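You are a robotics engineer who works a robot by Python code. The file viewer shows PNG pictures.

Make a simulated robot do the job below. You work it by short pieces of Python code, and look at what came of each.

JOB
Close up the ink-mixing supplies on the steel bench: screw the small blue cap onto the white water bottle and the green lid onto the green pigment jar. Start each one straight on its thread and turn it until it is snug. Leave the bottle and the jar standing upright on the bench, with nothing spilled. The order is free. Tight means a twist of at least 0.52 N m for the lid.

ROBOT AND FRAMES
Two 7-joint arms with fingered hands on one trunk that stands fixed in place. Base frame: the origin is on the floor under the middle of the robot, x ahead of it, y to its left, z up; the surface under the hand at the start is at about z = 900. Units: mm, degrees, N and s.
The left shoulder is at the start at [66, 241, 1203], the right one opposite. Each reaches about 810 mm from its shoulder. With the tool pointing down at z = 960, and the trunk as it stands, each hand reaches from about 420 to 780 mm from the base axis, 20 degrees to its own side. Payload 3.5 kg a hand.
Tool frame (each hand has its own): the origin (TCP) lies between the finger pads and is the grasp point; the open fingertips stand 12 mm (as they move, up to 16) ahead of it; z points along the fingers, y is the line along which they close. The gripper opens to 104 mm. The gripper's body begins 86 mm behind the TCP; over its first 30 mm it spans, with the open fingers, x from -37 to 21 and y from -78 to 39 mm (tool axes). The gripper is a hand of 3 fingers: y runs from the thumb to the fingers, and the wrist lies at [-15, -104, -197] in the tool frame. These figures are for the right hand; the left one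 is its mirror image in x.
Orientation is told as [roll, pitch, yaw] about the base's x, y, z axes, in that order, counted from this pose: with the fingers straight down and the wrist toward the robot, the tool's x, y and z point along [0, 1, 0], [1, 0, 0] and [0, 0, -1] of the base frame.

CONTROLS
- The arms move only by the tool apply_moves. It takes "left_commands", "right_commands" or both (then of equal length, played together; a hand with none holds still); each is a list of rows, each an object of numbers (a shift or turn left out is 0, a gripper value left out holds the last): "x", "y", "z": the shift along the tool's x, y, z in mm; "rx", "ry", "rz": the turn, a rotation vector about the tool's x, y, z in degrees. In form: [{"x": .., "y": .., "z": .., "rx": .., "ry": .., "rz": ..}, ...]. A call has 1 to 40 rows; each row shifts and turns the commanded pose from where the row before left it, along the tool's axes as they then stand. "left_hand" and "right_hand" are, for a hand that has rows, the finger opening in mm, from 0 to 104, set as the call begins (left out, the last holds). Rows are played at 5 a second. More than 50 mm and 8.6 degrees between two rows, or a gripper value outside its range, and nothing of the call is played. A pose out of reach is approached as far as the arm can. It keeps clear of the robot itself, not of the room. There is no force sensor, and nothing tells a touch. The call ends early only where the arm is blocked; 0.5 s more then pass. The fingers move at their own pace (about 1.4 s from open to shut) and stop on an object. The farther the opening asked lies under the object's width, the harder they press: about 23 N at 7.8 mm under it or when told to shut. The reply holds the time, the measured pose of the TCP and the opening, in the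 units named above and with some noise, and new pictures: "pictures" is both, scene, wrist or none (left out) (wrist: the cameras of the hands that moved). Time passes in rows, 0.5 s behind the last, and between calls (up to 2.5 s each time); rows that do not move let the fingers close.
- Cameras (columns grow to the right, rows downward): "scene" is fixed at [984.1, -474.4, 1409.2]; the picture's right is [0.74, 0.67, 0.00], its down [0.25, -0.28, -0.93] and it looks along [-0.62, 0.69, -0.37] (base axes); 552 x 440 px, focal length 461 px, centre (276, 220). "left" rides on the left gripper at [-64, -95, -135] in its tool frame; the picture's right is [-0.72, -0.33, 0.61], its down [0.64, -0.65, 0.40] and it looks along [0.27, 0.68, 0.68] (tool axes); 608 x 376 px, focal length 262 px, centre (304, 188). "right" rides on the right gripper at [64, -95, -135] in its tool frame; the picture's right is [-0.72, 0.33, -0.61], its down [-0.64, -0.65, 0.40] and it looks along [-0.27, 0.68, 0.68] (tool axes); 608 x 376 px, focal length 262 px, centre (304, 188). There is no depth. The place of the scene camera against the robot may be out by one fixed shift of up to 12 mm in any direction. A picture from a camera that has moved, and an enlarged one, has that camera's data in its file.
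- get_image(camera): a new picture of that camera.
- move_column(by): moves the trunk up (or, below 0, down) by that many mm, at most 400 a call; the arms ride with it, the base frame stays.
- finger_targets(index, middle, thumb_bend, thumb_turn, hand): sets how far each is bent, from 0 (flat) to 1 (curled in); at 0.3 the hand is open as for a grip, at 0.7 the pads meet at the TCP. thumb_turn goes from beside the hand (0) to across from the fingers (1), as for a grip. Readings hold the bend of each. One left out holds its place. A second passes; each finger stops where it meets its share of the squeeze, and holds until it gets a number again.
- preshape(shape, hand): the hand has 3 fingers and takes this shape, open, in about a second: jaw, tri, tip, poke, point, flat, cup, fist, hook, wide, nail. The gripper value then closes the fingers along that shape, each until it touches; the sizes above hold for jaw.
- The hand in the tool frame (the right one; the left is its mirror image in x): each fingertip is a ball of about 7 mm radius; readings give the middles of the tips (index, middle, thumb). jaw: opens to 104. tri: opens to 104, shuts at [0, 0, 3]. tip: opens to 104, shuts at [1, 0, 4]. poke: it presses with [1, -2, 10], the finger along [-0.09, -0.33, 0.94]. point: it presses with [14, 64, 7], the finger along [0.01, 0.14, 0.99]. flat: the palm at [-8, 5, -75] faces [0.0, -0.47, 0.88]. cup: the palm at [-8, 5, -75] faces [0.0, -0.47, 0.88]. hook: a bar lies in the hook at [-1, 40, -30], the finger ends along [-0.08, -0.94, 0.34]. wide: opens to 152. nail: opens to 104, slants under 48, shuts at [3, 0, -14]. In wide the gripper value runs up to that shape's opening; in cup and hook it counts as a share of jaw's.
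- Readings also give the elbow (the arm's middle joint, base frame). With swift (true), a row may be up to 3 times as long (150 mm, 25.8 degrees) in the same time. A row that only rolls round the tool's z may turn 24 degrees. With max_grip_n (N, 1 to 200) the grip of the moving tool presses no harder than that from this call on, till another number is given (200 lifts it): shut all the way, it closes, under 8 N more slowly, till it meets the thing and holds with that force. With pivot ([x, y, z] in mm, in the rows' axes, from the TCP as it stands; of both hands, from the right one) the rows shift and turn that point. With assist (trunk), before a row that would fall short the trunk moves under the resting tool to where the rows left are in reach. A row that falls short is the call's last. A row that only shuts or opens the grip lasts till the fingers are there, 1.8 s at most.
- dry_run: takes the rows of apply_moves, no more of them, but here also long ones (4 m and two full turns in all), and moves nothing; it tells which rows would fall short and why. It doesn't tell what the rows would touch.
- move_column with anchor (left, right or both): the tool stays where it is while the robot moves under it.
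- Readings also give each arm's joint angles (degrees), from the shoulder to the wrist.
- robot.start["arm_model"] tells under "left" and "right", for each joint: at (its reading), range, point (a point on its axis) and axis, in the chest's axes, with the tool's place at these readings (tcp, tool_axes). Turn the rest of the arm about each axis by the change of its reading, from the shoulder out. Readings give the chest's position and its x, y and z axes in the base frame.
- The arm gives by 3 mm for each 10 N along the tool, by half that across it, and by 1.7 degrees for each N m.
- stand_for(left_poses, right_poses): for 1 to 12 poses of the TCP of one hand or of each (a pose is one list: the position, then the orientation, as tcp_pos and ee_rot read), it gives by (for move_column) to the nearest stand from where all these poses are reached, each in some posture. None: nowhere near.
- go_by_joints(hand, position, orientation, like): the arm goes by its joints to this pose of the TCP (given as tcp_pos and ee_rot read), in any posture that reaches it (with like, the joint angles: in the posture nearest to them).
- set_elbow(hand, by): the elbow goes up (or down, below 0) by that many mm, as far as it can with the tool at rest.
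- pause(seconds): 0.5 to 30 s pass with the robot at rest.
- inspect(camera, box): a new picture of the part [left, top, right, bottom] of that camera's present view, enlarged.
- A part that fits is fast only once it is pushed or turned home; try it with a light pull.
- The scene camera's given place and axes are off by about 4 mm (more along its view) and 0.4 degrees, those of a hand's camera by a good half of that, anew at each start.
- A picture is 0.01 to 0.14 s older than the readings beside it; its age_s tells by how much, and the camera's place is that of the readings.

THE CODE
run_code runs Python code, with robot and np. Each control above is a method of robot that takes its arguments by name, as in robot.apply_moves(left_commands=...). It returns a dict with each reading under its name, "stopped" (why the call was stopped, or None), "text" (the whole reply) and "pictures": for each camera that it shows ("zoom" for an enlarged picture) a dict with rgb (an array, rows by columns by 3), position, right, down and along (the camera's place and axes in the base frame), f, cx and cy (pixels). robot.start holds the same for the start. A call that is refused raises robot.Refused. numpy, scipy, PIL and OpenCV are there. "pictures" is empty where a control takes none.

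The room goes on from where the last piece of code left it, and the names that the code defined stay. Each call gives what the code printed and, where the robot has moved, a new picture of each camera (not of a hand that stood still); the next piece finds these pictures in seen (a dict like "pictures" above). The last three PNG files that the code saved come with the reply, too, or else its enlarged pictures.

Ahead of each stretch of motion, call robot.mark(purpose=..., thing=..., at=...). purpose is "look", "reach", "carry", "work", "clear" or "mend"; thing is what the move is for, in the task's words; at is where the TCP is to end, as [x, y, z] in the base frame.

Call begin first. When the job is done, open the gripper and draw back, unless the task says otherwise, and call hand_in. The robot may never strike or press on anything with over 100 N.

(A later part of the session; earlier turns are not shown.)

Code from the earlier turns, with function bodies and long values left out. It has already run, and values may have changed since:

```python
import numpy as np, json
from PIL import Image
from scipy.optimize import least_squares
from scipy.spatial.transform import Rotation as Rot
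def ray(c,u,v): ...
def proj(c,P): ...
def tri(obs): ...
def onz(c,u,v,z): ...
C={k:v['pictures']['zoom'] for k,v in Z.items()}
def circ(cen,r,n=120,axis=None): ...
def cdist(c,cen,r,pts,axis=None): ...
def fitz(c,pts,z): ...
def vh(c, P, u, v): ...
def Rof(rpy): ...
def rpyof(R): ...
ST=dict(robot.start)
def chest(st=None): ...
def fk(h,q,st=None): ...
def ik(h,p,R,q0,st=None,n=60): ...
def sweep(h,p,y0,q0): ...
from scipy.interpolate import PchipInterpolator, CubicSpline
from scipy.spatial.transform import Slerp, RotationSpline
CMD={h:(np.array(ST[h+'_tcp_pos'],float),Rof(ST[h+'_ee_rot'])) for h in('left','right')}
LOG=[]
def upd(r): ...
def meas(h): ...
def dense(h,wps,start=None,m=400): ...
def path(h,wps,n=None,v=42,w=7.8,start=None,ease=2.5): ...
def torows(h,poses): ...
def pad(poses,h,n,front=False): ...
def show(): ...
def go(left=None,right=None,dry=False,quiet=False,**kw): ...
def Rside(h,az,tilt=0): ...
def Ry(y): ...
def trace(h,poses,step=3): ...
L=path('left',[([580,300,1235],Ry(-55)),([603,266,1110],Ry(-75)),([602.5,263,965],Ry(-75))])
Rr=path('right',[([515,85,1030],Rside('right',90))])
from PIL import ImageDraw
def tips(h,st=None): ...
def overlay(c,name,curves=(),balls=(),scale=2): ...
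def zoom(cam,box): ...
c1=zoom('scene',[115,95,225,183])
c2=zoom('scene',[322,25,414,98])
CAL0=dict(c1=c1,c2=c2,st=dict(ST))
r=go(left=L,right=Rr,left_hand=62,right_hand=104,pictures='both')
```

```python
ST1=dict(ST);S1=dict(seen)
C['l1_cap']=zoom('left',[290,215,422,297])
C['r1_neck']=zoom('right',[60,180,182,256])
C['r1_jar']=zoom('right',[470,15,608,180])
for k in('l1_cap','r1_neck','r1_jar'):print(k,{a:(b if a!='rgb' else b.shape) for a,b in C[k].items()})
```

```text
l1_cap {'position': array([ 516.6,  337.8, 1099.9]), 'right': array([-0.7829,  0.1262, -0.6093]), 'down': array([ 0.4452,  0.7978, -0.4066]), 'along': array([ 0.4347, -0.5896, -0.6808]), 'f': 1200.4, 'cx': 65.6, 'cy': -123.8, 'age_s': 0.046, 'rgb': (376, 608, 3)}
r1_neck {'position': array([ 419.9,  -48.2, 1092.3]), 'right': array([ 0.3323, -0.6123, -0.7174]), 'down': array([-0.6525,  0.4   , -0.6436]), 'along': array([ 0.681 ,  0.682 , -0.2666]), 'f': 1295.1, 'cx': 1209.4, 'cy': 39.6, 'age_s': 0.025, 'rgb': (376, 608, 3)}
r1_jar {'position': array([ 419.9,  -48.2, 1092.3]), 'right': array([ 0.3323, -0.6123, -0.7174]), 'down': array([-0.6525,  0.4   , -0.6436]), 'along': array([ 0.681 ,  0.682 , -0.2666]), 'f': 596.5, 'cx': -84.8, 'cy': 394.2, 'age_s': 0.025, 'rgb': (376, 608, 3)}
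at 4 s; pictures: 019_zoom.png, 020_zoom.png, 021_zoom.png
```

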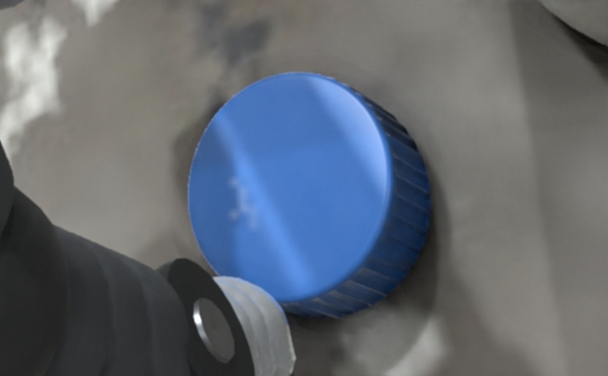

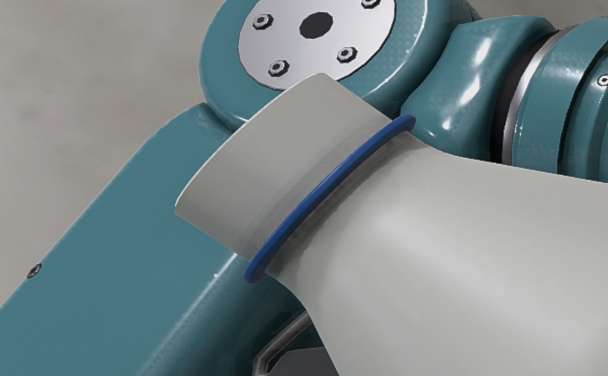

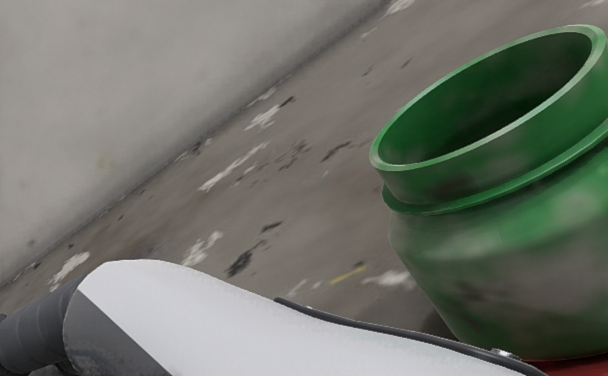

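```python
from scipy.ndimage import map_coordinates, gaussian_filter
def snap(c,pts,w=5,n=60,closed=False):
    # fit an ellipse-like spline through hand picked points and snap it to the nearest colour edge
    pts=np.array(pts,float)
    if closed: pts=np.vstack([pts,pts[:1]])
    s=np.r_[0,np.cumsum(np.linalg.norm(np.diff(pts,axis=0),axis=1))]
    cs_=CubicSpline(s,pts,bc_type='periodic' if closed else 'not-a-knot');u=np.linspace(0,s[-1],n,endpoint=not closed)
    return snappts(c,cs_(u),cs_(u,1),w)
def snappts(c,q,t,w):
    im=gaussian_filter(np.asarray(c['rgb'],float),(1,1,0));t=t/np.linalg.norm(t,axis=1)[:,None];nr=np.c_[t[:,1],-t[:,0]]
    o=np.arange(-w,w+.01,.25);out=[]
    for a,b,tt in zip(q,nr,t):
        pr=0
        for k in(-1.5,0,1.5):
            xy=a+k*tt+o[:,None]*b-0.5
            pr=pr+np.array([map_coordinates(im[...,ch],[xy[:,1],xy[:,0]],order=1,mode='nearest') for ch in range(3)])
        g=np.linalg.norm(pr[:,4:]-pr[:,:-4],axis=0);i=g.argmax()
        if 0<i<len(g)-1 and g[i]>12: out.append(a+o[i+2]*b)
    return np.array(out)
OBS=[] # (view key, cam name, pose key, circle name, points)
def add(k,cam,pose,name,pts,**kw): OBS.append((k,cam,pose,name,snap(C[k],pts,**kw)))
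add('s_lid','scene','s','lid',[(196,124),(205,101),(230,81),(265,69),(300,66),(345,73),(385,92),(408,117)],w=4,n=25)
add('r_jar','right','r0','lid',[(40,140),(55,112),(90,90),(132,83),(175,89),(210,110),(225,137)],w=4,n=25)
add('r_jar','right','r0','lid',[(50,183),(85,205),(132,213),(180,202),(215,177)],w=3,n=15)
add('l_jar','left','l0','lid',[(405,295),(420,272),(450,256),(480,252),(512,258),(532,275)],w=4,n=20)
add('s_lid','scene','s','jar',[(112,192),(130,164),(170,141),(228,134),(280,143),(325,169),(346,203)],w=3,n=25)
add('s_lid','scene','s','jar',[(118,241),(160,278),(232,294),(300,277),(338,246)],w=3,n=20)
add('r_jar','right','r0','jar',[(420,109),(440,96),(465,92),(500,99),(527,121),(539,150)],w=3,n=20)
add('r_jar','right','r0','jar',[(405,150),(418,181),(445,201),(478,207),(510,199)],w=3,n=15)
add('r1_jar','right','r1','jar',[(370,153),(385,126),(430,88),(490,51),(545,30),(585,25),(603,32)],w=3,n=25)
add('r1_jar','right','r1','jar',[(378,169),(410,171),(460,155),(520,123),(570,88)],w=3,n=20)
add('s_cap','scene','s','cap',[(181,184),(200,169),(235,163),(272,171),(296,189)],w=3,n=20)
add('s_cap','scene','s','cap',[(184,203),(205,218),(245,226),(280,220),(297,209)],w=3,n=15)
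add('l_bot','left','l0','cap',[(172,157),(155,157),(138,169),(131,188)],w=3,n=12)
add('l1_cap','left','l1','cap',[(212,270),(193,235),(189,190),(200,142),(230,98),(265,78),(300,72),(335,79)],w=4,n=30)
add('l1_cap','left','l1','cap',[(375,115),(391,160),(388,210),(370,252),(335,286),(295,301)],w=4,n=20)
add('s_neck','scene','s','bot',[(222,124),(240,117),(273,114),(305,118),(326,127)],w=3,n=15)
add('l_bot','left','l0','bot',[(199,85),(210,65),(230,51),(255,46),(280,51)],w=3,n=15)
add('s_neck','scene','s','bot',[(224,137),(245,144),(275,147),(305,145),(324,139)],w=2,n=12)
add('r1_neck','right','r1','bot',[(176,203),(195,174),(230,137),(275,98),(305,78),(320,73)],w=3,n=25)
FT=[(CAL0['c1'],tips('right',CAL0['st'])[2],(192/2,442/2)),(CAL0['c1'],tips('right',CAL0['st'])[1],(722/2,640/2)),(CAL0['c2'],tips('left',CAL0['st'])[2],(186/2,645/2)),(CAL0['c2'],tips('left',CAL0['st'])[0],(768/2,696/2))]
def corr(c,*xs):
    B=np.array([c['right'],c['down'],c['along']],float).T
    U,_,Vt=np.linalg.svd(B);B=U@Vt
    p=np.array(c['position'],float)
    for x in xs:
        p=p+B@x[:3];B=B@Rot.from_rotvec(np.radians(x[3:6])).as_matrix()
    d=dict(c);d.update(position=p,right=B[:,0],down=B[:,1],along=B[:,2]);return d
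OBJ={'lid':np.array([602,33,908,30.5]),'jar':np.array([659,-71,977,28.]),'cap':np.array([602,263,908,20.]),'bot':np.array([515,229,1141,17.4])}
CAM={k:np.zeros(6) for k in('scene','left','right')}
def bundle(extra=None):
    poses=sorted({o[2] for o in OBS if o[1]!='scene'});names=list(OBJ)
    def un(x):
        cam={k:x[6*i:6*i+6] for i,k in enumerate(CAM)};o=18
        ps={k:x[o+6*i:o+6*i+6] for i,k in enumerate(poses)};ps['s']=np.zeros(6);o+=6*len(poses)
        return cam,ps,{k:x[o+4*i:o+4*i+4] for i,k in enumerate(names)}
    def f(x,pr=False):
        cam,ps,ob=un(x);r=[]
        for k,cn,pk,nm,pts in OBS:
            c=corr(C[k],ps[pk],cam[cn]);e=cdist(c,ob[nm][:3],ob[nm][3],pts)
            mm=np.linalg.norm(ob[nm][:3]-c['position'])/c['f']
            if pr:print(k,nm,len(pts),'mean %.2f sd %.2f mm'%(e.mean()*mm,e.std()*mm))
            r.append(np.tanh(e/3)*3/1.0*np.sqrt(5/len(pts)))
        for c,P,uv in FT:
            cc=corr(c,cam['scene']);mm=np.linalg.norm(P-cc['position'])/cc['f'];e=(proj(cc,P)[0]-uv)*mm;r.append(e/1.5)
            if pr:print('tip',np.round(e,1))
        r.append(cam['scene']/[6,6,8,.3,.3,.3])
        for h in('left','right'):r.append(cam[h]/[1.5,1.5,2.5,.2,.2,.2])
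        for k in poses:r.append(ps[k]/[.5,.5,.5,.12,.12,.12])
        if extra:r.append(extra(ob))
        return np.concatenate(r)
    x0=np.r_[np.concatenate(list(CAM.values())),np.zeros(6*len(poses)),np.concatenate([OBJ[k] for k in names])]
    def f0(x):
        cam,ps,ob=un(x)
        return np.concatenate([cdist(corr(C[k],ps[pk],cam[cn]),ob[nm][:3],ob[nm][3],pts)*np.sqrt(5/len(pts)) for k,cn,pk,nm,pts in OBS]+[x[:18+6*len(poses)]/np.tile([3,3,3,.2,.2,.2],3+len(poses))])
    x0=least_squares(f0,x0,diff_step=None,max_nfev=15).x
    s=least_squares(f,x0,max_nfev=30);f(s.x,True)
    cam,ps,ob=un(s.x);sd=un(np.sqrt(np.diag(np.linalg.inv(s.jac.T@s.jac))))
    for k in cam:print(k,np.round(cam[k],2),np.round(sd[0][k],2))
    for k in ob:print(k,np.round(ob[k],1),np.round(sd[2][k],1))
    CAM.update(cam);OBJ.update(ob);return ps
PS=bundle()
c=corr(C['l1_cap'],PS['l1'],CAM['left'])
pts=snap(c,[(425,165),(431,205),(420,255),(385,297),(335,317)],w=4,n=20)
s=least_squares(lambda x:cdist(c,[*OBJ['cap'][:2],x[0]],OBJ['cap'][3]+0.3,pts),[893]);print('bench at cap',s.x,s.fun.std())
```

```text
s_lid lid 25 mean 0.02 sd 0.06 mm
r_jar lid 25 mean -0.07 sd 0.18 mm
r_jar lid 15 mean 0.02 sd 0.15 mm
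l_jar lid 20 mean 0.00 sd 0.29 mm
s_lid jar 23 mean 0.03 sd 0.06 mm
s_lid jar 15 mean 0.02 sd 0.04 mm
r_jar jar 13 mean -0.13 sd 0.11 mm
r_jar jar 15 mean -0.10 sd 0.11 mm
r1_jar jar 15 mean -0.02 sd 0.25 mm
r1_jar jar 20 mean -0.04 sd 0.07 mm
s_cap cap 20 mean -0.09 sd 0.07 mm
s_cap cap 12 mean -0.08 sd 0.06 mm
l_bot cap 12 mean 0.08 sd 0.12 mm
l1_cap cap 29 mean 0.00 sd 0.08 mm
l1_cap cap 15 mean 0.02 sd 0.07 mm
s_neck bot 15 mean -0.05 sd 0.13 mm
l_bot bot 15 mean -0.02 sd 0.06 mm
s_neck bot 2 mean -0.04 sd 0.05 mm
r1_neck bot 25 mean -0.03 sd 0.18 mm
tip [ 0.  -0.1]
tip [-0.4  0.7]
tip [ 0.9 -0.2]
tip [-0.5 -0.9]
scene [ 3.41 -4.9   2.28  0.14 -0.04 -0.12] [1.91 1.83 2.77 0.12 0.13 0.11]
left [ 0.32  1.69 -1.77 -0.01 -0.04  0.03] [0.88 1.04 1.45 0.15 0.14 0.15]
right [-0.72 -1.87 -3.3   0.04 -0.01  0.01] [1.11 1.02 0.85 0.15 0.14 0.12]
lid [600.   35.9 913.7  30.2] [1.1 1.  1.4 0.2]
jar [657.1 -67.1 982.3  27.6] [1.2 1.  1.1 0.1]
cap [600.4 265.4 914.8  19.6] [0.9 0.9 1.3 0.1]
bot [ 512.5  232.8 1147.5   17.3] [0.7 0.8 0.7 0.2]
bench at cap [899.57280514] 0.31947614073471087
at 4 s; pictures: none, as the robot has not moved
```

```python
Rg=Ry(-75);pg=np.array([*OBJ['cap'][:2],912.8])-Rg@np.array([1.5,0.6,0])
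robot.mark(purpose='reach',thing='small blue cap',at=pg.round(1).tolist())
r=go(left=path('left',[(pg+[0,0,25],Rg),(pg,Rg)],n=5))
r=go(left=[CMD['left']],left_hand=0,pictures='both')
ST2=dict(ST)
C['l2_cap']=zoom('left',[240,150,372,232])
C['s2_cap']=zoom('scene',[334,265,426,338])
```

```text
left pos [598.8 265.7 912.8] rot [-0.2, 0.0, -74.9] err [-0.   0.1  0. ] [-0.05  0.19  0.1 ] open 61.0 
   tips [[-5.8, 38.1, 3.6], [10.8, 38.6, 4.2], [-0.2, -38.8, 3.2]] q [73.7, 36.4, -58.4, 53.3, 98.5, -76.1, -67.1] elbow [310.1, 399.1, 1113.5]
right pos [ 514.4   85.2 1029.8] rot [89.9, -0.1, 0.3] err [-0.6  0.2 -0.2] [-0.1 -0.1  0.3] open 103.8 
   tips [[6.2, 57.9, 3.1], [-11.3, 59.1, 4.5], [0.0, -58.7, 1.5]] q [37.8, 19.3, -49.1, 101.0, 39.5, -15.6, 86.6] elbow [228.1, -319.2, 960.7]
t 5.5 stopped None chest [45.1, 0.0, 1206.0]
left pos [598.9 265.4 912.6] rot [-0.2, 0.0, -74.9] err [ 0.1 -0.2 -0.2] [-0.05  0.19  0.1 ] open 31.8 
   tips [[-6.3, 20.7, 4.2], [11.3, 21.6, 2.9], [-0.2, -25.0, 3.2]] q [73.7, 36.3, -58.4, 53.4, 98.5, -76.0, -67.1] elbow [310.1, 399.1, 1113.5]
right pos [ 514.5   85.2 1029.8] rot [89.9, -0.1, 0.3] err [-0.5  0.2 -0.2] [-0.1 -0.1  0.3] open 103.8 
   tips [[6.2, 57.9, 3.1], [-11.3, 59.1, 4.5], [0.0, -58.7, 1.5]] q [37.8, 19.3, -49.1, 101.0, 39.5, -15.6, 86.6] elbow [228.1, -319.2, 960.7]
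t 7.2 stopped None chest [45.2, 0.0, 1206.0]
at 7 s; pictures: scene, left, 024_zoom.png, 025_zoom.png
```

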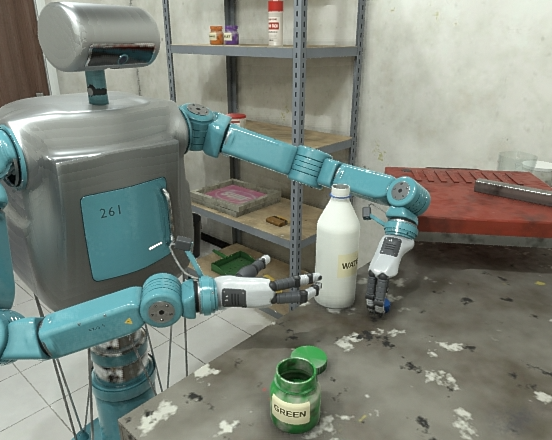

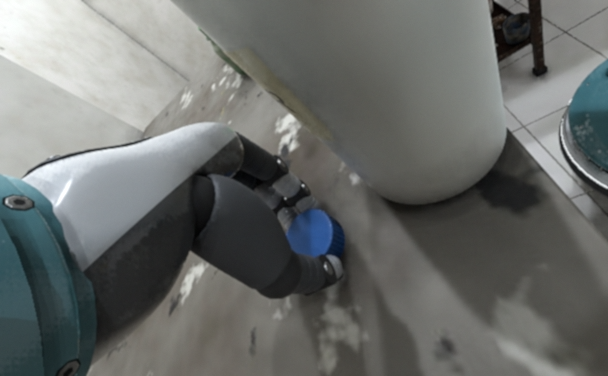

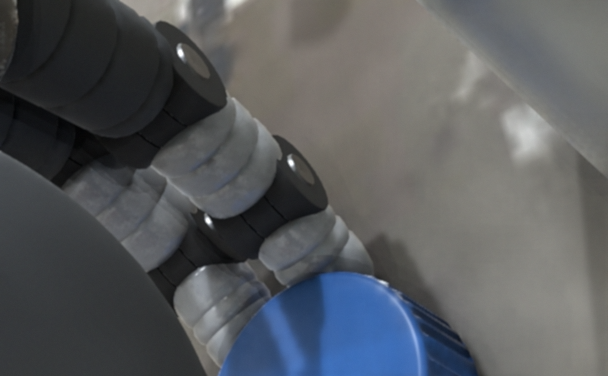

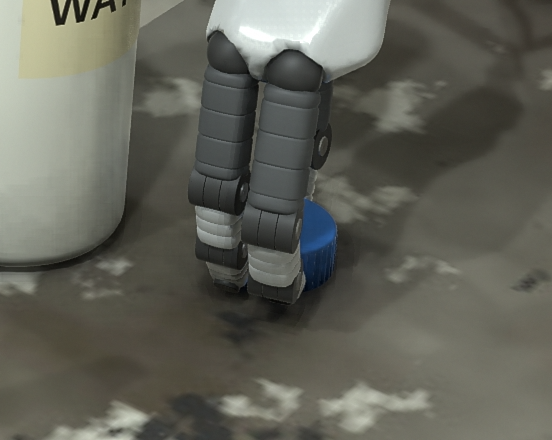

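```python
C['l2_cap']=zoom('left',[255,195,378,271])
def totool(c,h,st=None):
    st=st or ST
    p=np.array(st[h+'_tcp_pos']);R=Rof(st[h+'_ee_rot']);d=dict(c)
    d.update(position=R.T@(c['position']-p),right=R.T@c['right'],down=R.T@c['down'],along=R.T@c['along']);return d
for cc,h,st in((C['l2_cap'],'left',ST),(C['l1_cap'],'left',ST1),(C['l_bot'],'left',robot.start),(C['r1_neck'],'right',ST1),(C['r_jar'],'right',robot.start)):
    t=totool(cc,h,st);print(np.round(t['position'],1),np.round(t['right'],4),np.round(t['down'],4),np.round(t['along'],4))
c=corr(C['l2_cap'],CAM['left'])
overlay(c,'a.png',curves=[circ(OBJ['cap'][:3],OBJ['cap'][3]),circ([*OBJ['cap'][:2],899.6],19.9)],balls=[(P,7) for P in tips('left')])
```

```text
[ -66.   -94.9 -135.5] [-0.7192 -0.3276  0.6127] [ 0.6409 -0.6537  0.4027] [0.2686 0.6821 0.6801]
[ -64.7  -94.3 -135.8] [-0.7209 -0.3258  0.6118] [ 0.6391 -0.6543  0.4044] [0.2685 0.6825 0.6799]
[ -64.5  -94.1 -134.8] [-0.7198 -0.3276  0.6119] [ 0.6406 -0.6532  0.4038] [0.2675 0.6826 0.68  ]
[  62.2  -95.2 -133. ] [-0.719   0.3278 -0.6128] [-0.6418 -0.6515  0.4045] [-0.2666  0.6841  0.6789]
[  66.5  -95.7 -134.8] [-0.7172  0.3276 -0.6151] [-0.6426 -0.6522  0.4021] [-0.2695  0.6837  0.6782]
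at 7 s; pictures: a.png
```

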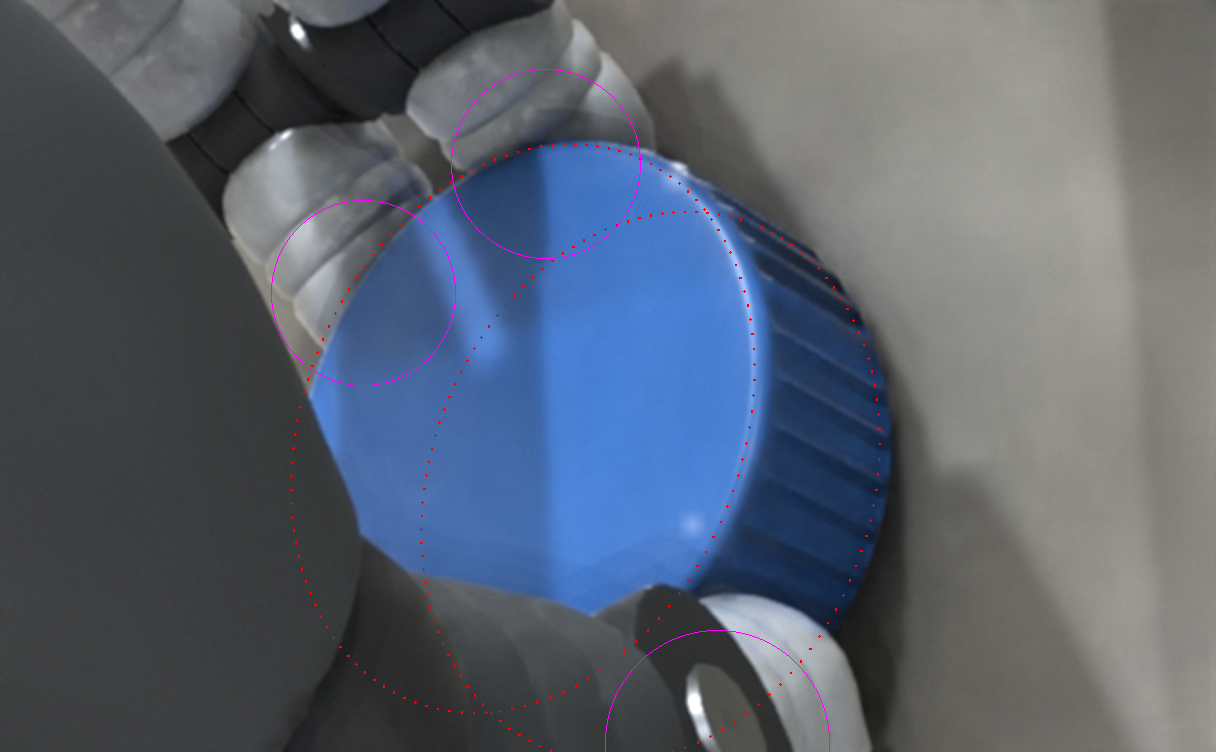

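```python
for i in range(4):
    g=robot.get_image(camera='left');cc=g['pictures']['left']
    print(g.keys() if i==0 else '',cc['position'],cc['right'],cc['along'])
print(r['pictures']['left']['position'],seen['left']['position'],C['l2_cap']['position'])
print(g['text'])
CAPT=Rg.T@(np.array([*OBJ['cap'][:2],899.6])-CMD['left'][0]);print('cap bottom centre in tool',CAPT)
B=OBJ['bot']
Y0=40
pt=np.array([B[0],B[1],B[2]+14])-Ry(Y0)@CAPT
L=path('left',[(CMD['left'][0]+[0,0,60],Ry(-75)),([600,265,1130],Ry(-60)),([580,258,1182],Ry(-30)),([530,238,1188],Ry(15)),(pt,Ry(Y0))])
trace('left',L,2)
Rb=Rside('right',90)
pb=np.array([B[0],B[1],1030])-Rb@np.array([0,0,-2.])
Rr=path('right',[(pb,Rb)],n=9)
Rr=pad(Rr,'right',len(L),front=True)
trace('right',Rr,4)
r_=go(left=L,right=Rr,dry=True)
```

```text
dict_keys(['stopped', 'text', 'taken', 'pictures']) [ 510.9  339.9 1048.3] [-0.7818  0.1284 -0.6102] [ 0.4347 -0.5892 -0.681 ]
 [ 510.9  339.9 1048.3] [-0.7818  0.1284 -0.6102] [ 0.4347 -0.5892 -0.681 ]
 [ 510.9  339.9 1048.3] [-0.7818  0.1284 -0.6102] [ 0.4347 -0.5892 -0.681 ]
 [ 510.9  339.9 1048.3] [-0.7818  0.1284 -0.6102] [ 0.4347 -0.5892 -0.681 ]
[ 510.9  339.9 1048.3] [ 510.9  339.9 1048.3] [ 510.9  339.9 1048.3]
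taken
cap bottom centre in tool [ 1.5  0.6 13.2]
0 [599. 266. 921.] [  0.   0. -75.] q [ 75.  36. -58.  53.  99. -77. -67.] 0.0 elb [ 308.  400. 1118.] wr [ 586.  370. 1118.] cam [ 512.  341. 1056.]
2 [599. 266. 986.] [  0.   0. -74.] q [ 80.  38. -58.  58.  99. -81. -60.] 0.0 elb [ 310.  409. 1144.] wr [ 584.  370. 1183.] cam [ 511.  339. 1121.]
4 [ 599.  265. 1067.] [  0.   0. -67.] q [ 88.  40. -57.  62.  98. -85. -47.] 0.0 elb [ 311.  416. 1179.] wr [ 573.  367. 1264.] cam [ 503.  328. 1202.]
6 [ 600.  265. 1139.] [  0.   0. -57.] q [ 96.  41. -57.  65.  95. -87. -32.] 0.0 elb [ 310.  418. 1213.] wr [ 555.  360. 1336.] cam [ 494.  309. 1274.]
8 [ 590.  262. 1171.] [  0.   0. -41.] q [ 99.  44. -59.  75.  89. -85. -11.] 0.0 elb [ 299.  432. 1225.] wr [ 522.  342. 1368.] cam [ 477.  277. 1306.]
10 [ 577.  257. 1183.] [  0.   0. -26.] q [101.  47. -61.  85.  82. -86.  11.] 0.0 elb [ 289.  443. 1232.] wr [ 490.  317. 1380.] cam [ 463.  242. 1318.]
12 [ 560.  250. 1186.] [  0.   0. -11.] q [103.  48. -63.  94.  75. -90.  32.] 0.0 elb [ 284.  447. 1238.] wr [ 460.  285. 1383.] cam [ 454.  206. 1321.]
14 [ 541.  243. 1188.] [0. 0. 4.] q [105.  47. -65. 101.  70. -98.  52.] 0.0 elb [ 287.  443. 1246.] wr [ 436.  251. 1385.] cam [ 451.  172. 1323.]
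16 [ 527.  237. 1188.] [ 0.  0. 19.] q [ 107.   44.  -68.  104.   67. -107.   69.] 0.0 elb [ 296.  430. 1255.] wr [ 423.  217. 1385.] cam [ 458.  145. 1323.]
18 [ 516.  233. 1179.] [ 0.  0. 34.] q [ 110.   40.  -73.  105.   67. -115.   86.] 0.0 elb [ 304.  415. 1265.] wr [ 421.  187. 1377.] cam [ 473.  126. 1314.]
20 [ 513.  231. 1175.] [ 0.  0. 40.] q [ 114.   40.  -79.  104.   70. -115.   94.] 0.0 elb [ 303.  411. 1281.] wr [ 423.  176. 1372.] cam [ 481.  121. 1310.]
0 [ 515.   85. 1030.] [90.  0.  0.] q [ 38.  19. -49. 101.  39. -16.  87.] 0.0 elb [ 229. -318.  961.] wr [ 411. -112. 1015.] cam [ 420.  -50. 1094.]
4 [ 515.   85. 1030.] [90.  0.  0.] q [ 38.  19. -49. 101.  39. -16.  87.] 0.0 elb [ 229. -318.  961.] wr [ 411. -112. 1015.] cam [ 420.  -50. 1094.]
8 [ 515.   85. 1030.] [90.  0.  0.] q [ 38.  19. -49. 101.  39. -16.  87.] 0.0 elb [ 229. -318.  961.] wr [ 411. -112. 1015.] cam [ 420.  -50. 1094.]
12 [ 515.   90. 1030.] [90.  0.  0.] q [ 37.  18. -49. 101.  39. -16.  87.] 0.0 elb [ 229. -313.  959.] wr [ 410. -108. 1015.] cam [ 420.  -45. 1094.]
16 [ 514.  171. 1030.] [90.  0.  0.] q [ 37.   2. -48.  91.  29. -19.  85.] 0.0 elb [ 230. -231.  950.] wr [ 409.  -26. 1015.] cam [ 419.   36. 1094.]
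20 [ 512.  235. 1030.] [90.  0.  0.] q [ 37.  -9. -47.  80.  23. -17.  84.] 0.0 elb [ 229. -171.  959.] wr [ 408.   38. 1015.] cam [ 417.  100. 1094.]
every row is in reach
left fingertips at the last pose, as now bent (base frame): [[532.0, 240.0, 1170.0], [522.0, 254.0, 1171.0], [493.0, 215.0, 1171.0]]
right fingertips at the last pose, as now bent (base frame): [[569.0, 238.0, 1035.0], [570.0, 239.0, 1018.0], [452.0, 237.0, 1029.0]]
at 7 s; pictures: scene
```

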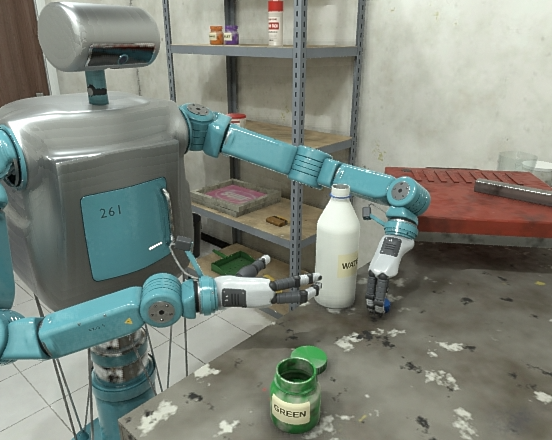

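```python
Y0=55
pt=np.array([B[0],B[1],B[2]+12])-Ry(Y0)@CAPT
L=path('left',[(CMD['left'][0]+[0,0,60],Ry(-75)),([600,265,1130],Ry(-58)),([580,258,1180],Ry(-25)),([530,238,1186],Ry(25)),(pt,Ry(Y0))])
Rb=Rside('right',95)
pb=np.array([B[0],B[1],1030])-Rb@np.array([0,-0.5,-2.])
Rr=path('right',[(pb-Rb@np.array([0,0,60]),Rb),(pb,Rb)],n=11)
Rr=pad(Rr,'right',len(L)-3,front=True)
r_=go(left=L,right=Rr,dry=True)
assert 'every row is in reach' in r_['text']
robot.mark(purpose='carry',thing='small blue cap',at=pt.round(1).tolist())
r=go(left=L,right=Rr,pictures='both')
```

```text
every row is in reach
left fingertips at the last pose, as now bent (base frame): [[530.0, 245.0, 1168.0], [517.0, 256.0, 1170.0], [499.0, 211.0, 1170.0]]
right fingertips at the last pose, as now bent (base frame): [[569.0, 243.0, 1035.0], [570.0, 244.0, 1018.0], [453.0, 232.0, 1029.0]]
left pos [ 512.6  232.7 1172.3] rot [0.1, -0.2, 54.9] err [-0.7  1.2 -0.4] [ 0.22 -0.03 -0.1 ] open 28.5 
   tips [[-6.3, 20.7, 4.2], [11.2, 22.0, 3.8], [-0.2, -25.0, 3.2]] q [122.3, 35.5, -91.1, 99.5, 77.1, -115.8, 109.3] elbow [301.1, 392.2, 1309.1]
right pos [ 512.9  235.3 1028.9] rot [89.8, 0.0, 5.0] err [ 0.1  0.5 -1.1] [-0.2  -0.02 -0.  ] open 103.8 
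   tips [[6.2, 57.9, 3.1], [-11.3, 59.1, 4.5], [0.0, -58.7, 1.5]] q [45.9, -3.7, -56.2, 77.9, 32.0, -12.6, 88.1] elbow [264.6, -194.3, 980.5]
t 12.4 stopped None chest [46.4, -1.1, 1205.9]
at 12 s; pictures: scene, right, left
```

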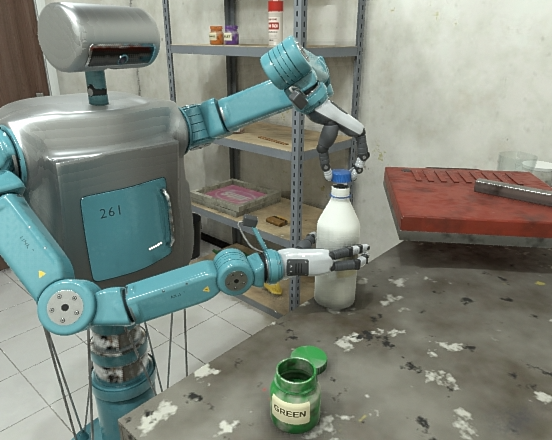

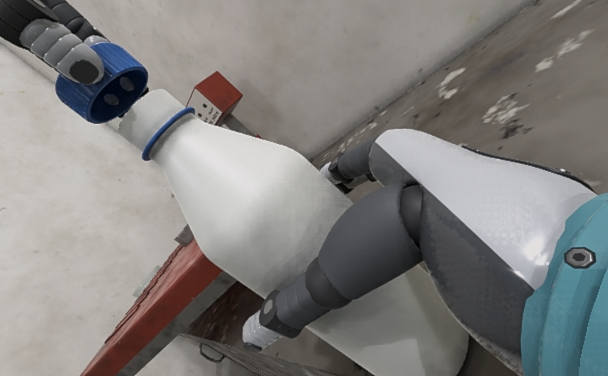

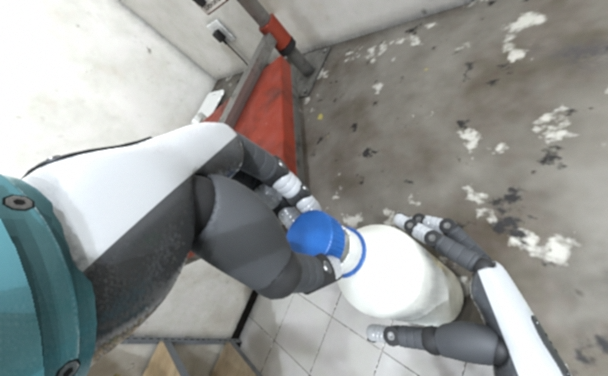

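```python
C['s3_pre']=zoom('scene',[295,145,387,218])
C['r3_pre']=zoom('right',[20,30,230,170]);ST3p=dict(ST)
robot.mark(purpose='reach',thing='white water bottle',at=pb.round(1).tolist())
r=go(right=[CMD['right']],right_hand=0)
ST3=dict(ST)
C['s3']=zoom('scene',[295,145,387,218])
C['r3']=zoom('right',[20,30,230,170])
C['l3']=zoom('left',[262,200,404,288])
```

```text
left pos [ 512.1  232.6 1172.3] rot [0.0, -0.1, 55.2] err [-1.2  1.1 -0.4] [ 0.08 -0.06  0.2 ] open 28.5 
   tips [[-6.3, 20.7, 4.2], [10.1, 21.1, 4.2], [0.0, -25.6, 3.5]] q [122.2, 35.4, -91.1, 99.4, 77.2, -116.1, 109.7] elbow [301.1, 392.2, 1309.1]
right pos [ 512.3  234.8 1029.4] rot [89.8, 0.0, 5.0] err [-0.5 -0.  -0.6] [-0.2  -0.02 -0.  ] open 76.7 
   tips [[5.9, 44.2, 4.0], [-11.0, 45.0, 5.2], [-0.4, -46.3, 4.0]] q [45.9, -3.7, -56.3, 77.9, 32.1, -12.6, 88.1] elbow [264.6, -194.3, 980.5]
t 13.9 stopped None chest [46.3, -0.9, 1205.8]
at 14 s; pictures: scene, right, 040_zoom.png, 041_zoom.png, 042_zoom.png
```

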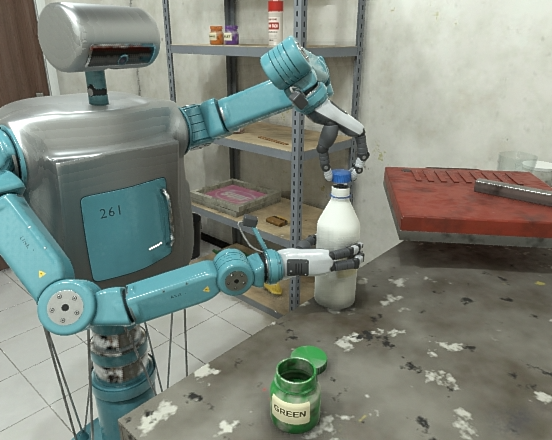

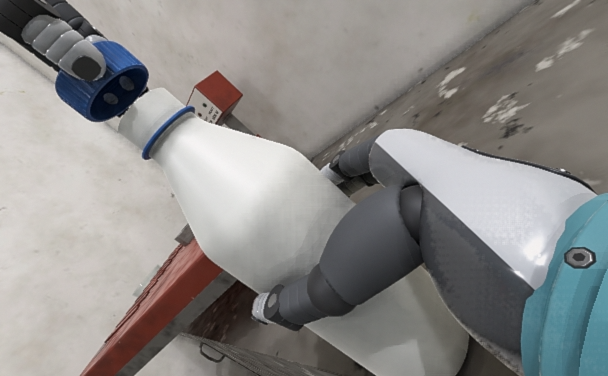

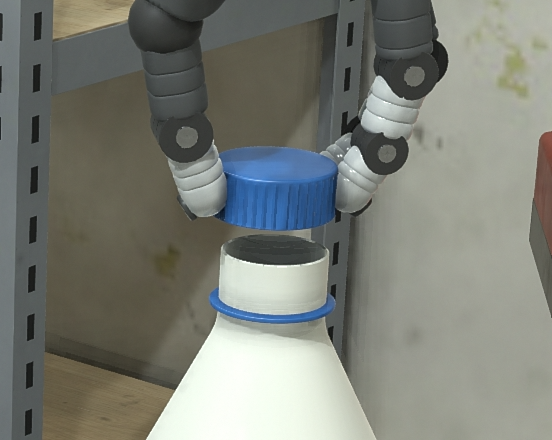

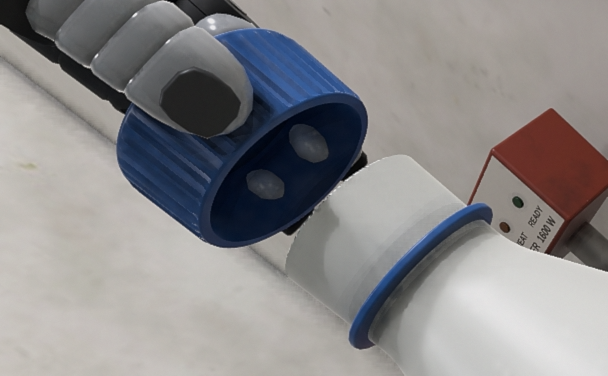

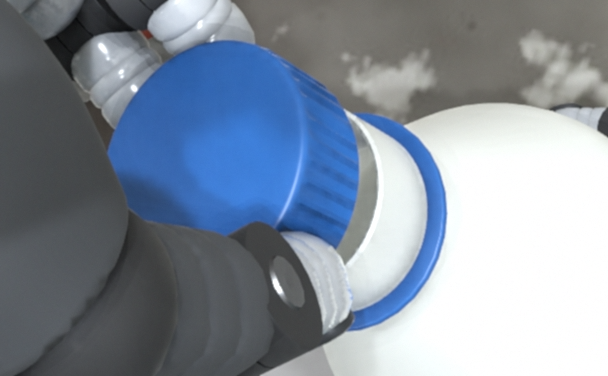

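```python
MOUNT={'left':dict(position=np.array([-64.5,-94.7,-135.3]),right=np.array([-0.7198,-0.3272,0.6122]),down=np.array([0.6404,-0.6535,0.4036]),along=np.array([0.268,0.6825,0.68])),
       'right':dict(position=np.array([64.2,-95.3,-134.5]),right=np.array([-0.7185,0.3276,-0.6135]),down=np.array([-0.6418,-0.6522,0.4034]),along=np.array([-0.268,0.6835,0.679]))}
def nom(c,h,st):
    p=np.array(st[h+'_tcp_pos']);R=Rof(st[h+'_ee_rot']);m=MOUNT[h];d=dict(c)
    d.update(position=(p+R@m['position'])*0.6+0.4*np.array(c['position']),right=R@m['right'],down=R@m['down'],along=R@m['along']);return d
def fitpair(obs,x0,geo,cams,tilt=True,prior=None):
    # x: cap bottom centre(3), cap tilt(2), neck rim centre(3); geo: name->(which, dz, r)
    hv=[k for k in cams if not k.startswith('s')]
    gn=list(geo)
    def un(x):
        cc={k:cams[k] for k in cams}
        for i,k in enumerate(hv): cc[k]=corr(cams[k],x[8+6*i:14+6*i])
        g=x[8+6*len(hv):].reshape(-1,2)
        ax=np.array([np.tan(np.radians(x[3])),np.tan(np.radians(x[4])),1]);ax/=np.linalg.norm(ax)
        cir={}
        for i,nm in enumerate(gn):
            w,dz,rr,sz,sr=geo[nm];dz+=g[i,0]*sz;rr+=g[i,1]*sr
            cir[nm]=(x[:3]+ax*dz,rr,ax) if w=='cap' else (x[5:8]+[0,0,dz],rr,None)
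        return cc,cir
    def f(x,pr=False,rob=True):
        cc,cir=un(x);r=[]
        for k,nm,pts in obs:
            ce,rr,ax=cir[nm];e=cdist(cc[k],ce,rr,pts,ax)
            if pr:print(' ',k,nm,len(pts),'mean %.2f sd %.2f px'%(e.mean(),e.std()))
            r.append((np.arcsinh(e) if rob else e)*np.sqrt(8/len(pts)))
        r.append(x[8:8+6*len(hv)]/np.tile([1,1,1,.15,.15,.15],len(hv)));r.append(x[8+6*len(hv):])
        r.append(x[3:5]/(5 if tilt else 0.01));r.append((x[5:8]-x0[5:8])/3)
        return np.concatenate(r)
    x=np.r_[x0,np.zeros(6*len(hv)+2*len(gn))]
    x=least_squares(lambda x:f(x,rob=False),x,max_nfev=15).x
    s=least_squares(f,x,max_nfev=30);f(s.x,True);x=s.x
    cov=np.linalg.inv(s.jac.T@s.jac);D=np.zeros((3,len(x)));D[:,:3]=np.eye(3);D[:,5:8]=-np.eye(3)
    print('cap bottom',x[:3].round(2),'tilt',x[3:5].round(2),np.sqrt(np.diag(cov))[3:5].round(2),'neck',x[5:8].round(2),'diff',(x[:3]-x[5:8]).round(2),np.sqrt(np.diag(D@cov@D.T)).round(2))
    cc,cir=un(x);print({k:(np.round(v[0],1).tolist(),round(v[1],2)) for k,v in cir.items()})
    return x,cc,cir
cams={'s3':corr(C['s3'],CAM['scene']),'r3':corr(nom(C['r3'],'right',ST3),CAM['right']),'l3':corr(nom(C['l3'],'left',ST3),CAM['left'])}
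def ob(k,nm,pts,w=3,n=15): return (k,nm,snap(C[k],pts,w=w,n=n))
obs=[ob('s3','ct',[(226,152),(245,148),(275,146),(305,150),(322,155)]),
ob('s3','cb',[(228,222),(250,227),(280,230),(310,227),(330,221)]),
ob('s3','nr',[(226,242),(250,235),(275,233),(300,236),(320,242)],w=2),
ob('s3','ring',[(211,306),(228,317),(270,323),(310,320),(332,309)]),
ob('r3','cb',[(199,228),(205,240),(225,247),(260,241),(283,230)]),
ob('r3','cb',[(350,168),(360,152),(367,125),(363,105),(352,95)]),
ob('r3','ct',[(127,112),(120,128),(117,148),(120,166)]),
ob('r3','ct',[(228,32),(250,28),(272,32)]),
ob('r3','nr',[(305,219),(320,202),(355,172),(390,156),(403,155)]),
ob('l3','ct',[(112,140),(130,100),(160,65),(200,45),(230,41),(255,46)]),
ob('l3','cb',[(350,125),(359,165),(355,205),(340,242)]),
ob('l3','nr',[(370,135),(382,170),(379,210),(362,245)]),
ob('l3','ring',[(375,115),(420,140),(444,190),(443,245),(415,298),(365,327)])]
geoB={'cb':('cap',0,20.0,0,.3),'ct':('cap',14.8,19.7,.5,.3),'nr':('neck',0,17.3,0,.2),'ring':('neck',-17,20.2,1,.5)}
x,cc,cir=fitpair(obs,np.r_[B[0],B[1],B[2]+12,0,0,B[:3]],geoB,cams)
for k in cc: overlay(cc[k],k+'.png',curves=[circ(ce,rr,90,ax) for ce,rr,ax in cir.values()])
```

```text
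s3 ct 15 mean -0.49 sd 0.24 px
  s3 cb 15 mean 0.07 sd 0.45 px
  s3 nr 9 mean 0.80 sd 0.26 px
  s3 ring 15 mean 0.42 sd 0.89 px
  r3 cb 13 mean 0.15 sd 0.55 px
  r3 cb 15 mean 0.24 sd 1.09 px
  r3 ct 15 mean 0.01 sd 0.38 px
  r3 ct 15 mean -0.06 sd 0.29 px
  r3 nr 15 mean 0.29 sd 0.72 px
  l3 ct 14 mean 0.03 sd 0.54 px
  l3 cb 15 mean 0.02 sd 0.15 px
  l3 nr 2 mean 0.28 sd 0.01 px
  l3 ring 15 mean -0.08 sd 0.47 px
cap bottom [ 510.86  232.4  1160.16] tilt [1.15 0.29] [0.29 0.3 ] neck [ 512.43  233.54 1147.72] diff [-1.57 -1.14 12.44] [0.18 0.19 0.12]
{'cb': ([510.9, 232.4, 1160.2], np.float64(19.91)), 'ct': ([511.2, 232.5, 1175.6], np.float64(19.65)), 'nr': ([512.4, 233.5, 1147.7], np.float64(16.78)), 'ring': ([512.4, 233.5, 1129.8], np.float64(20.19))}
at 14 s; pictures: s3.png, r3.png, l3.png
```

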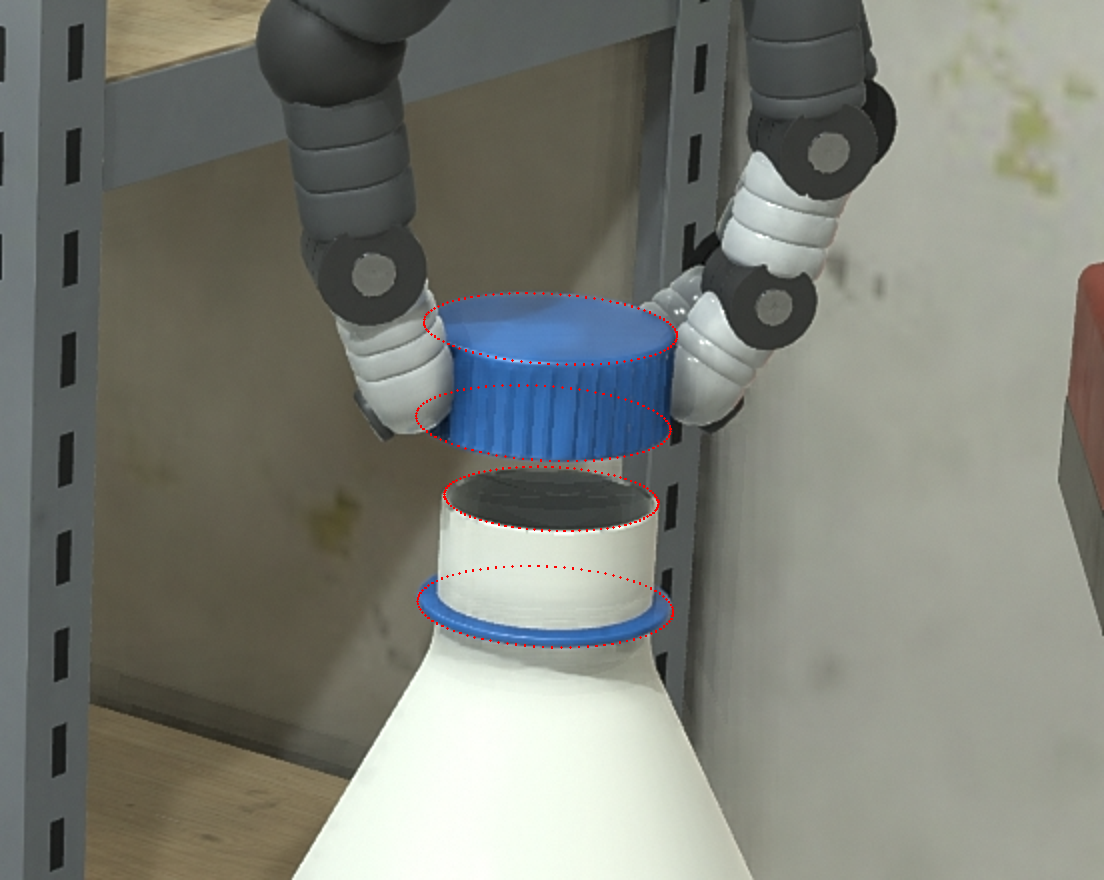

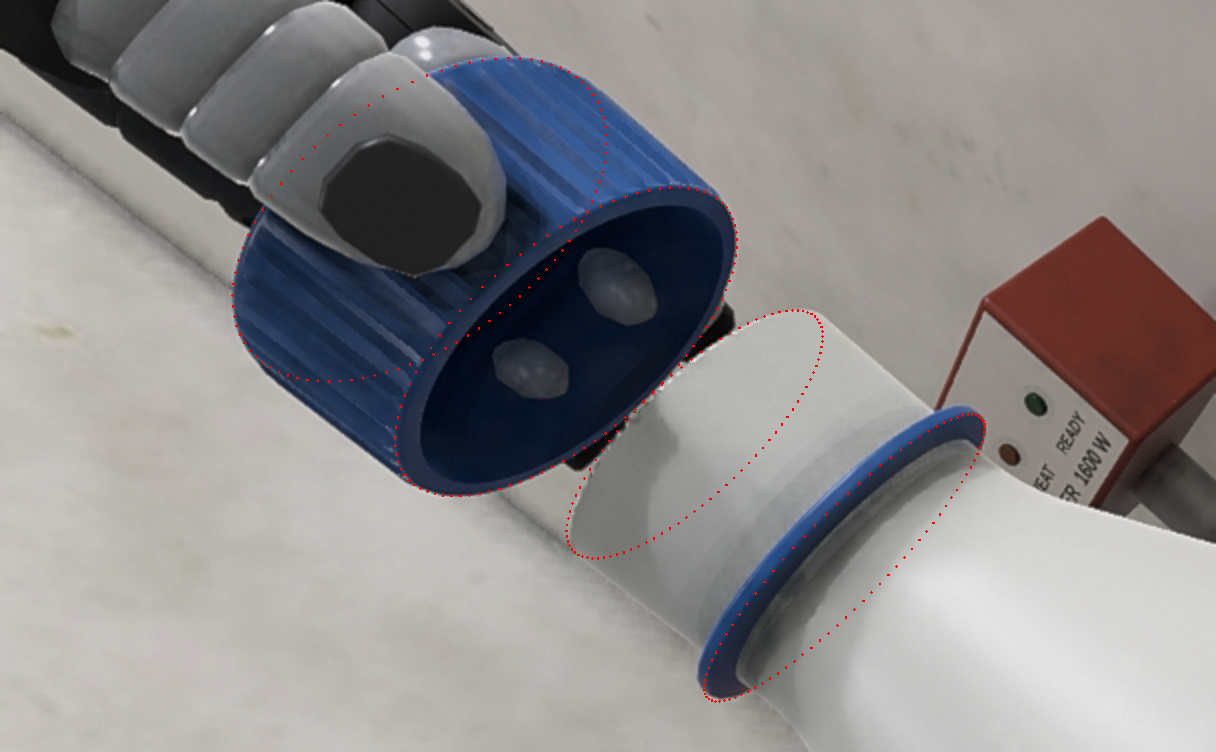

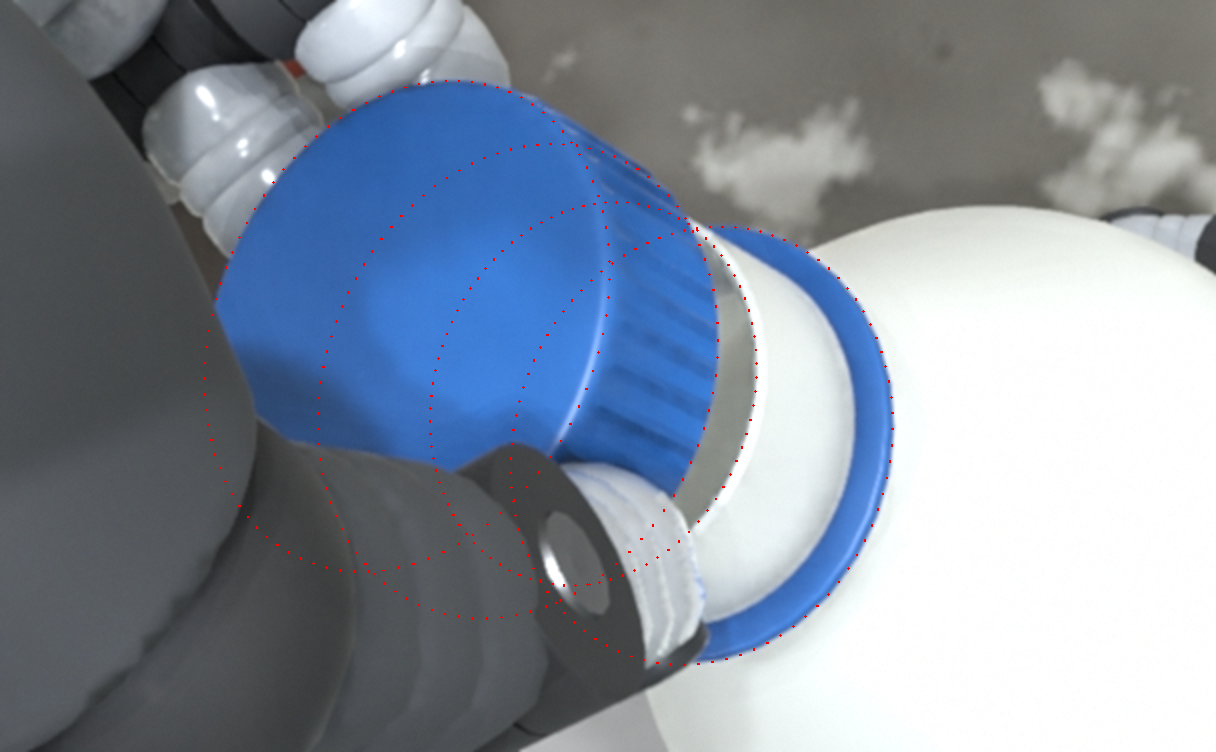

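```python
p,R=CMD['left']
capc=p+R@CAPT
Rn=Rot.from_rotvec(np.radians([0.2,-0.8,0])).as_matrix()@R
c1_=capc+np.array([1.45,1.0,-7]);c2_=capc+np.array([1.45,1.0,-15.5])
robot.mark(purpose='carry',thing='small blue cap',at=(c2_-Rn@CAPT).round(1).tolist())
r=go(left=[(capc+np.array([0.9,0.6,-3])-Rn@CAPT,Rn),(c1_-Rn@CAPT,Rn),((c1_+c2_)/2-Rn@CAPT,Rn),(c2_-Rn@CAPT,Rn)])
ST4=dict(ST)
C['s4']=zoom('scene',[295,145,387,218])
C['r4']=zoom('right',[20,30,230,170])
C['l4']=zoom('left',[262,200,404,288])
```

```text
left pos [ 513.9  233.7 1157.2] rot [-0.7, -0.5, 55.1] err [-0.7  1.3  0. ] [-0.19 -0.06  0.1 ] open 28.3 
   tips [[-6.3, 20.7, 4.2], [10.1, 21.1, 4.2], [0.0, -25.6, 3.5]] q [127.5, 35.6, -100.5, 101.4, 80.7, -109.1, 112.7] elbow [296.9, 391.0, 1329.6]
right pos [ 512.6  235.  1029.6] rot [89.8, 0.0, 5.0] err [-0.2  0.2 -0.4] [-0.2  -0.02 -0.  ] open 74.9 
   tips [[5.9, 44.2, 4.0], [-11.0, 45.0, 5.2], [-0.3, -44.7, 2.7]] q [46.1, -3.6, -56.4, 78.1, 31.3, -12.7, 89.1] elbow [263.9, -197.3, 980.8]
t 15.3 stopped None chest [46.7, 0.6, 1205.0]
at 15 s; pictures: scene, left, 045_zoom.png, 046_zoom.png, 047_zoom.png
```

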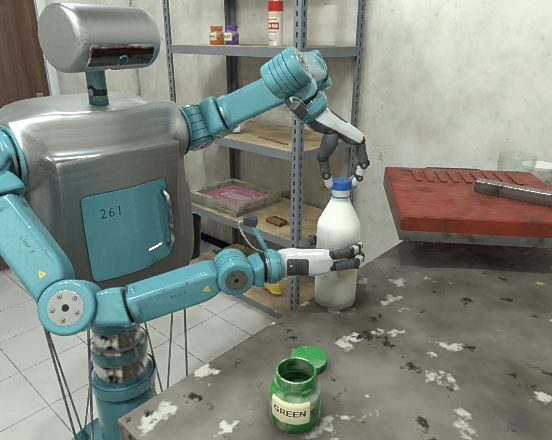

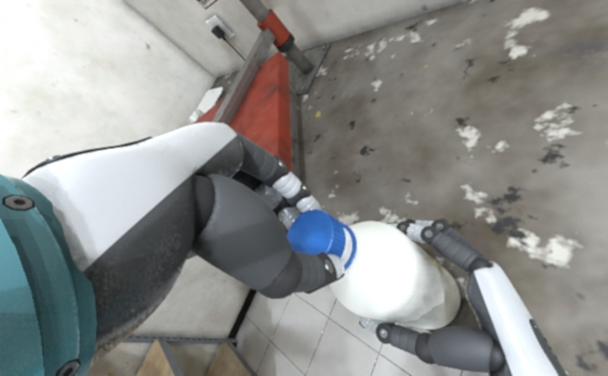

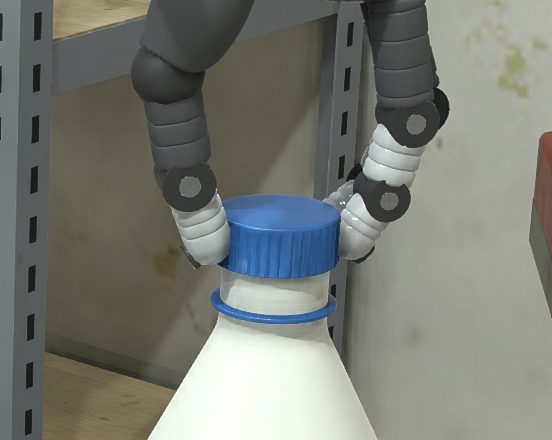

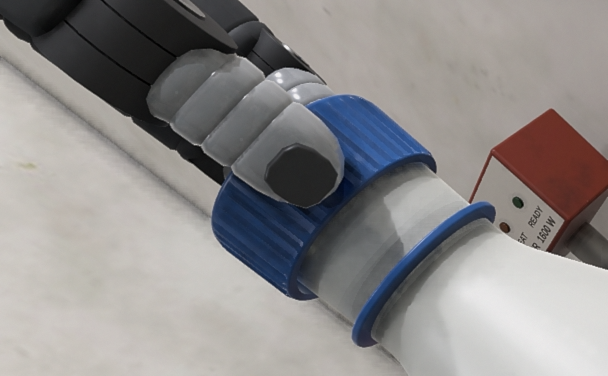

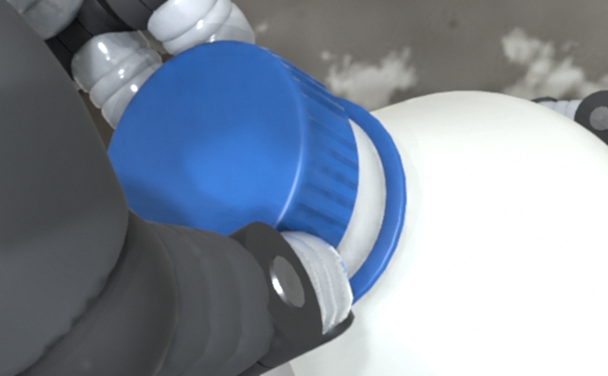

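```python
cams={'s4':corr(C['s4'],CAM['scene']),'r4':corr(nom(C['r4'],'right',ST4),CAM['right']),'l4':corr(nom(C['l4'],'left',ST4),CAM['left'])}
obs=[ob('s4','ct',[(230,200),(250,196),(280,194),(308,198),(325,204)]),
ob('s4','cb',[(228,270),(250,275),(280,278),(310,275),(330,270)]),
ob('s4','ring',[(212,307),(229,318),(271,324),(311,321),(333,310)]),
ob('s4','ring',[(218,290),(212,294),(209,300),(212,307)],n=6,w=2),
ob('s4','ring',[(330,294),(335,299),(336,305),(333,310)],n=6,w=2),
ob('r4','cb',[(286,292),(292,298),(303,300),(314,298)],n=8),
ob('r4','cb',[(428,152),(434,158),(437,168)],n=6),
ob('r4','ct',[(221,187),(214,205),(212,222),(217,238)]),
ob('r4','ct',[(312,102),(335,96),(355,96)]),
ob('r4','ring',[(352,333),(365,305),(395,265),(435,227),(470,205),(485,201)]),
ob('l4','ct',[(112,140),(130,100),(160,65),(200,45),(230,41),(255,46)]),
ob('l4','cb',[(350,125),(359,165),(355,205),(340,242)]),
ob('l4','ring',[(345,99),(380,122),(402,160),(407,205),(392,258),(358,298)])]
geoB={'cb':('cap',0,19.9,0,.2),'ct':('cap',15.3,19.65,.3,.2),'nr':('neck',0,17.3,0,.2),'ring':('neck',-17.7,20.3,.1,.3)}
x,cc,cir=fitpair(obs,np.r_[B[0],B[1],B[2]-3,0,0,B[:3]],geoB,cams)
for k in ('s4','r4'): overlay(cc[k],k+'.png',curves=[circ(ce,rr,90,ax) for ce,rr,ax in cir.values()])
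```

```text
s4 ct 15 mean -0.57 sd 0.27 px
  s4 cb 15 mean 0.02 sd 0.53 px
  s4 ring 15 mean -1.82 sd 0.66 px
  s4 ring 3 mean 0.12 sd 0.26 px
  s4 ring 6 mean 0.20 sd 1.05 px
  r4 cb 7 mean 0.35 sd 0.64 px
  r4 cb 6 mean 0.51 sd 1.12 px
  r4 ct 15 mean -0.04 sd 0.30 px
  r4 ct 15 mean -0.08 sd 0.30 px
  r4 ring 13 mean 0.25 sd 0.81 px
  l4 ct 15 mean 0.03 sd 0.67 px
  l4 cb 15 mean 0.11 sd 0.18 px
  l4 ring 15 mean 0.15 sd 0.31 px
cap bottom [ 512.73  233.63 1144.61] tilt [0.25 0.29] [0.33 0.35] neck [ 513.17  233.02 1148.38] diff [-0.45  0.61 -3.77] [0.17 0.17 0.17]
{'cb': ([512.7, 233.6, 1144.6], np.float64(20.02)), 'ct': ([512.8, 233.7, 1159.9], np.float64(19.64)), 'nr': ([513.2, 233.0, 1148.4], np.float64(17.3)), 'ring': ([513.2, 233.0, 1130.7], np.float64(20.13))}
at 15 s; pictures: s4.png, r4.png
```

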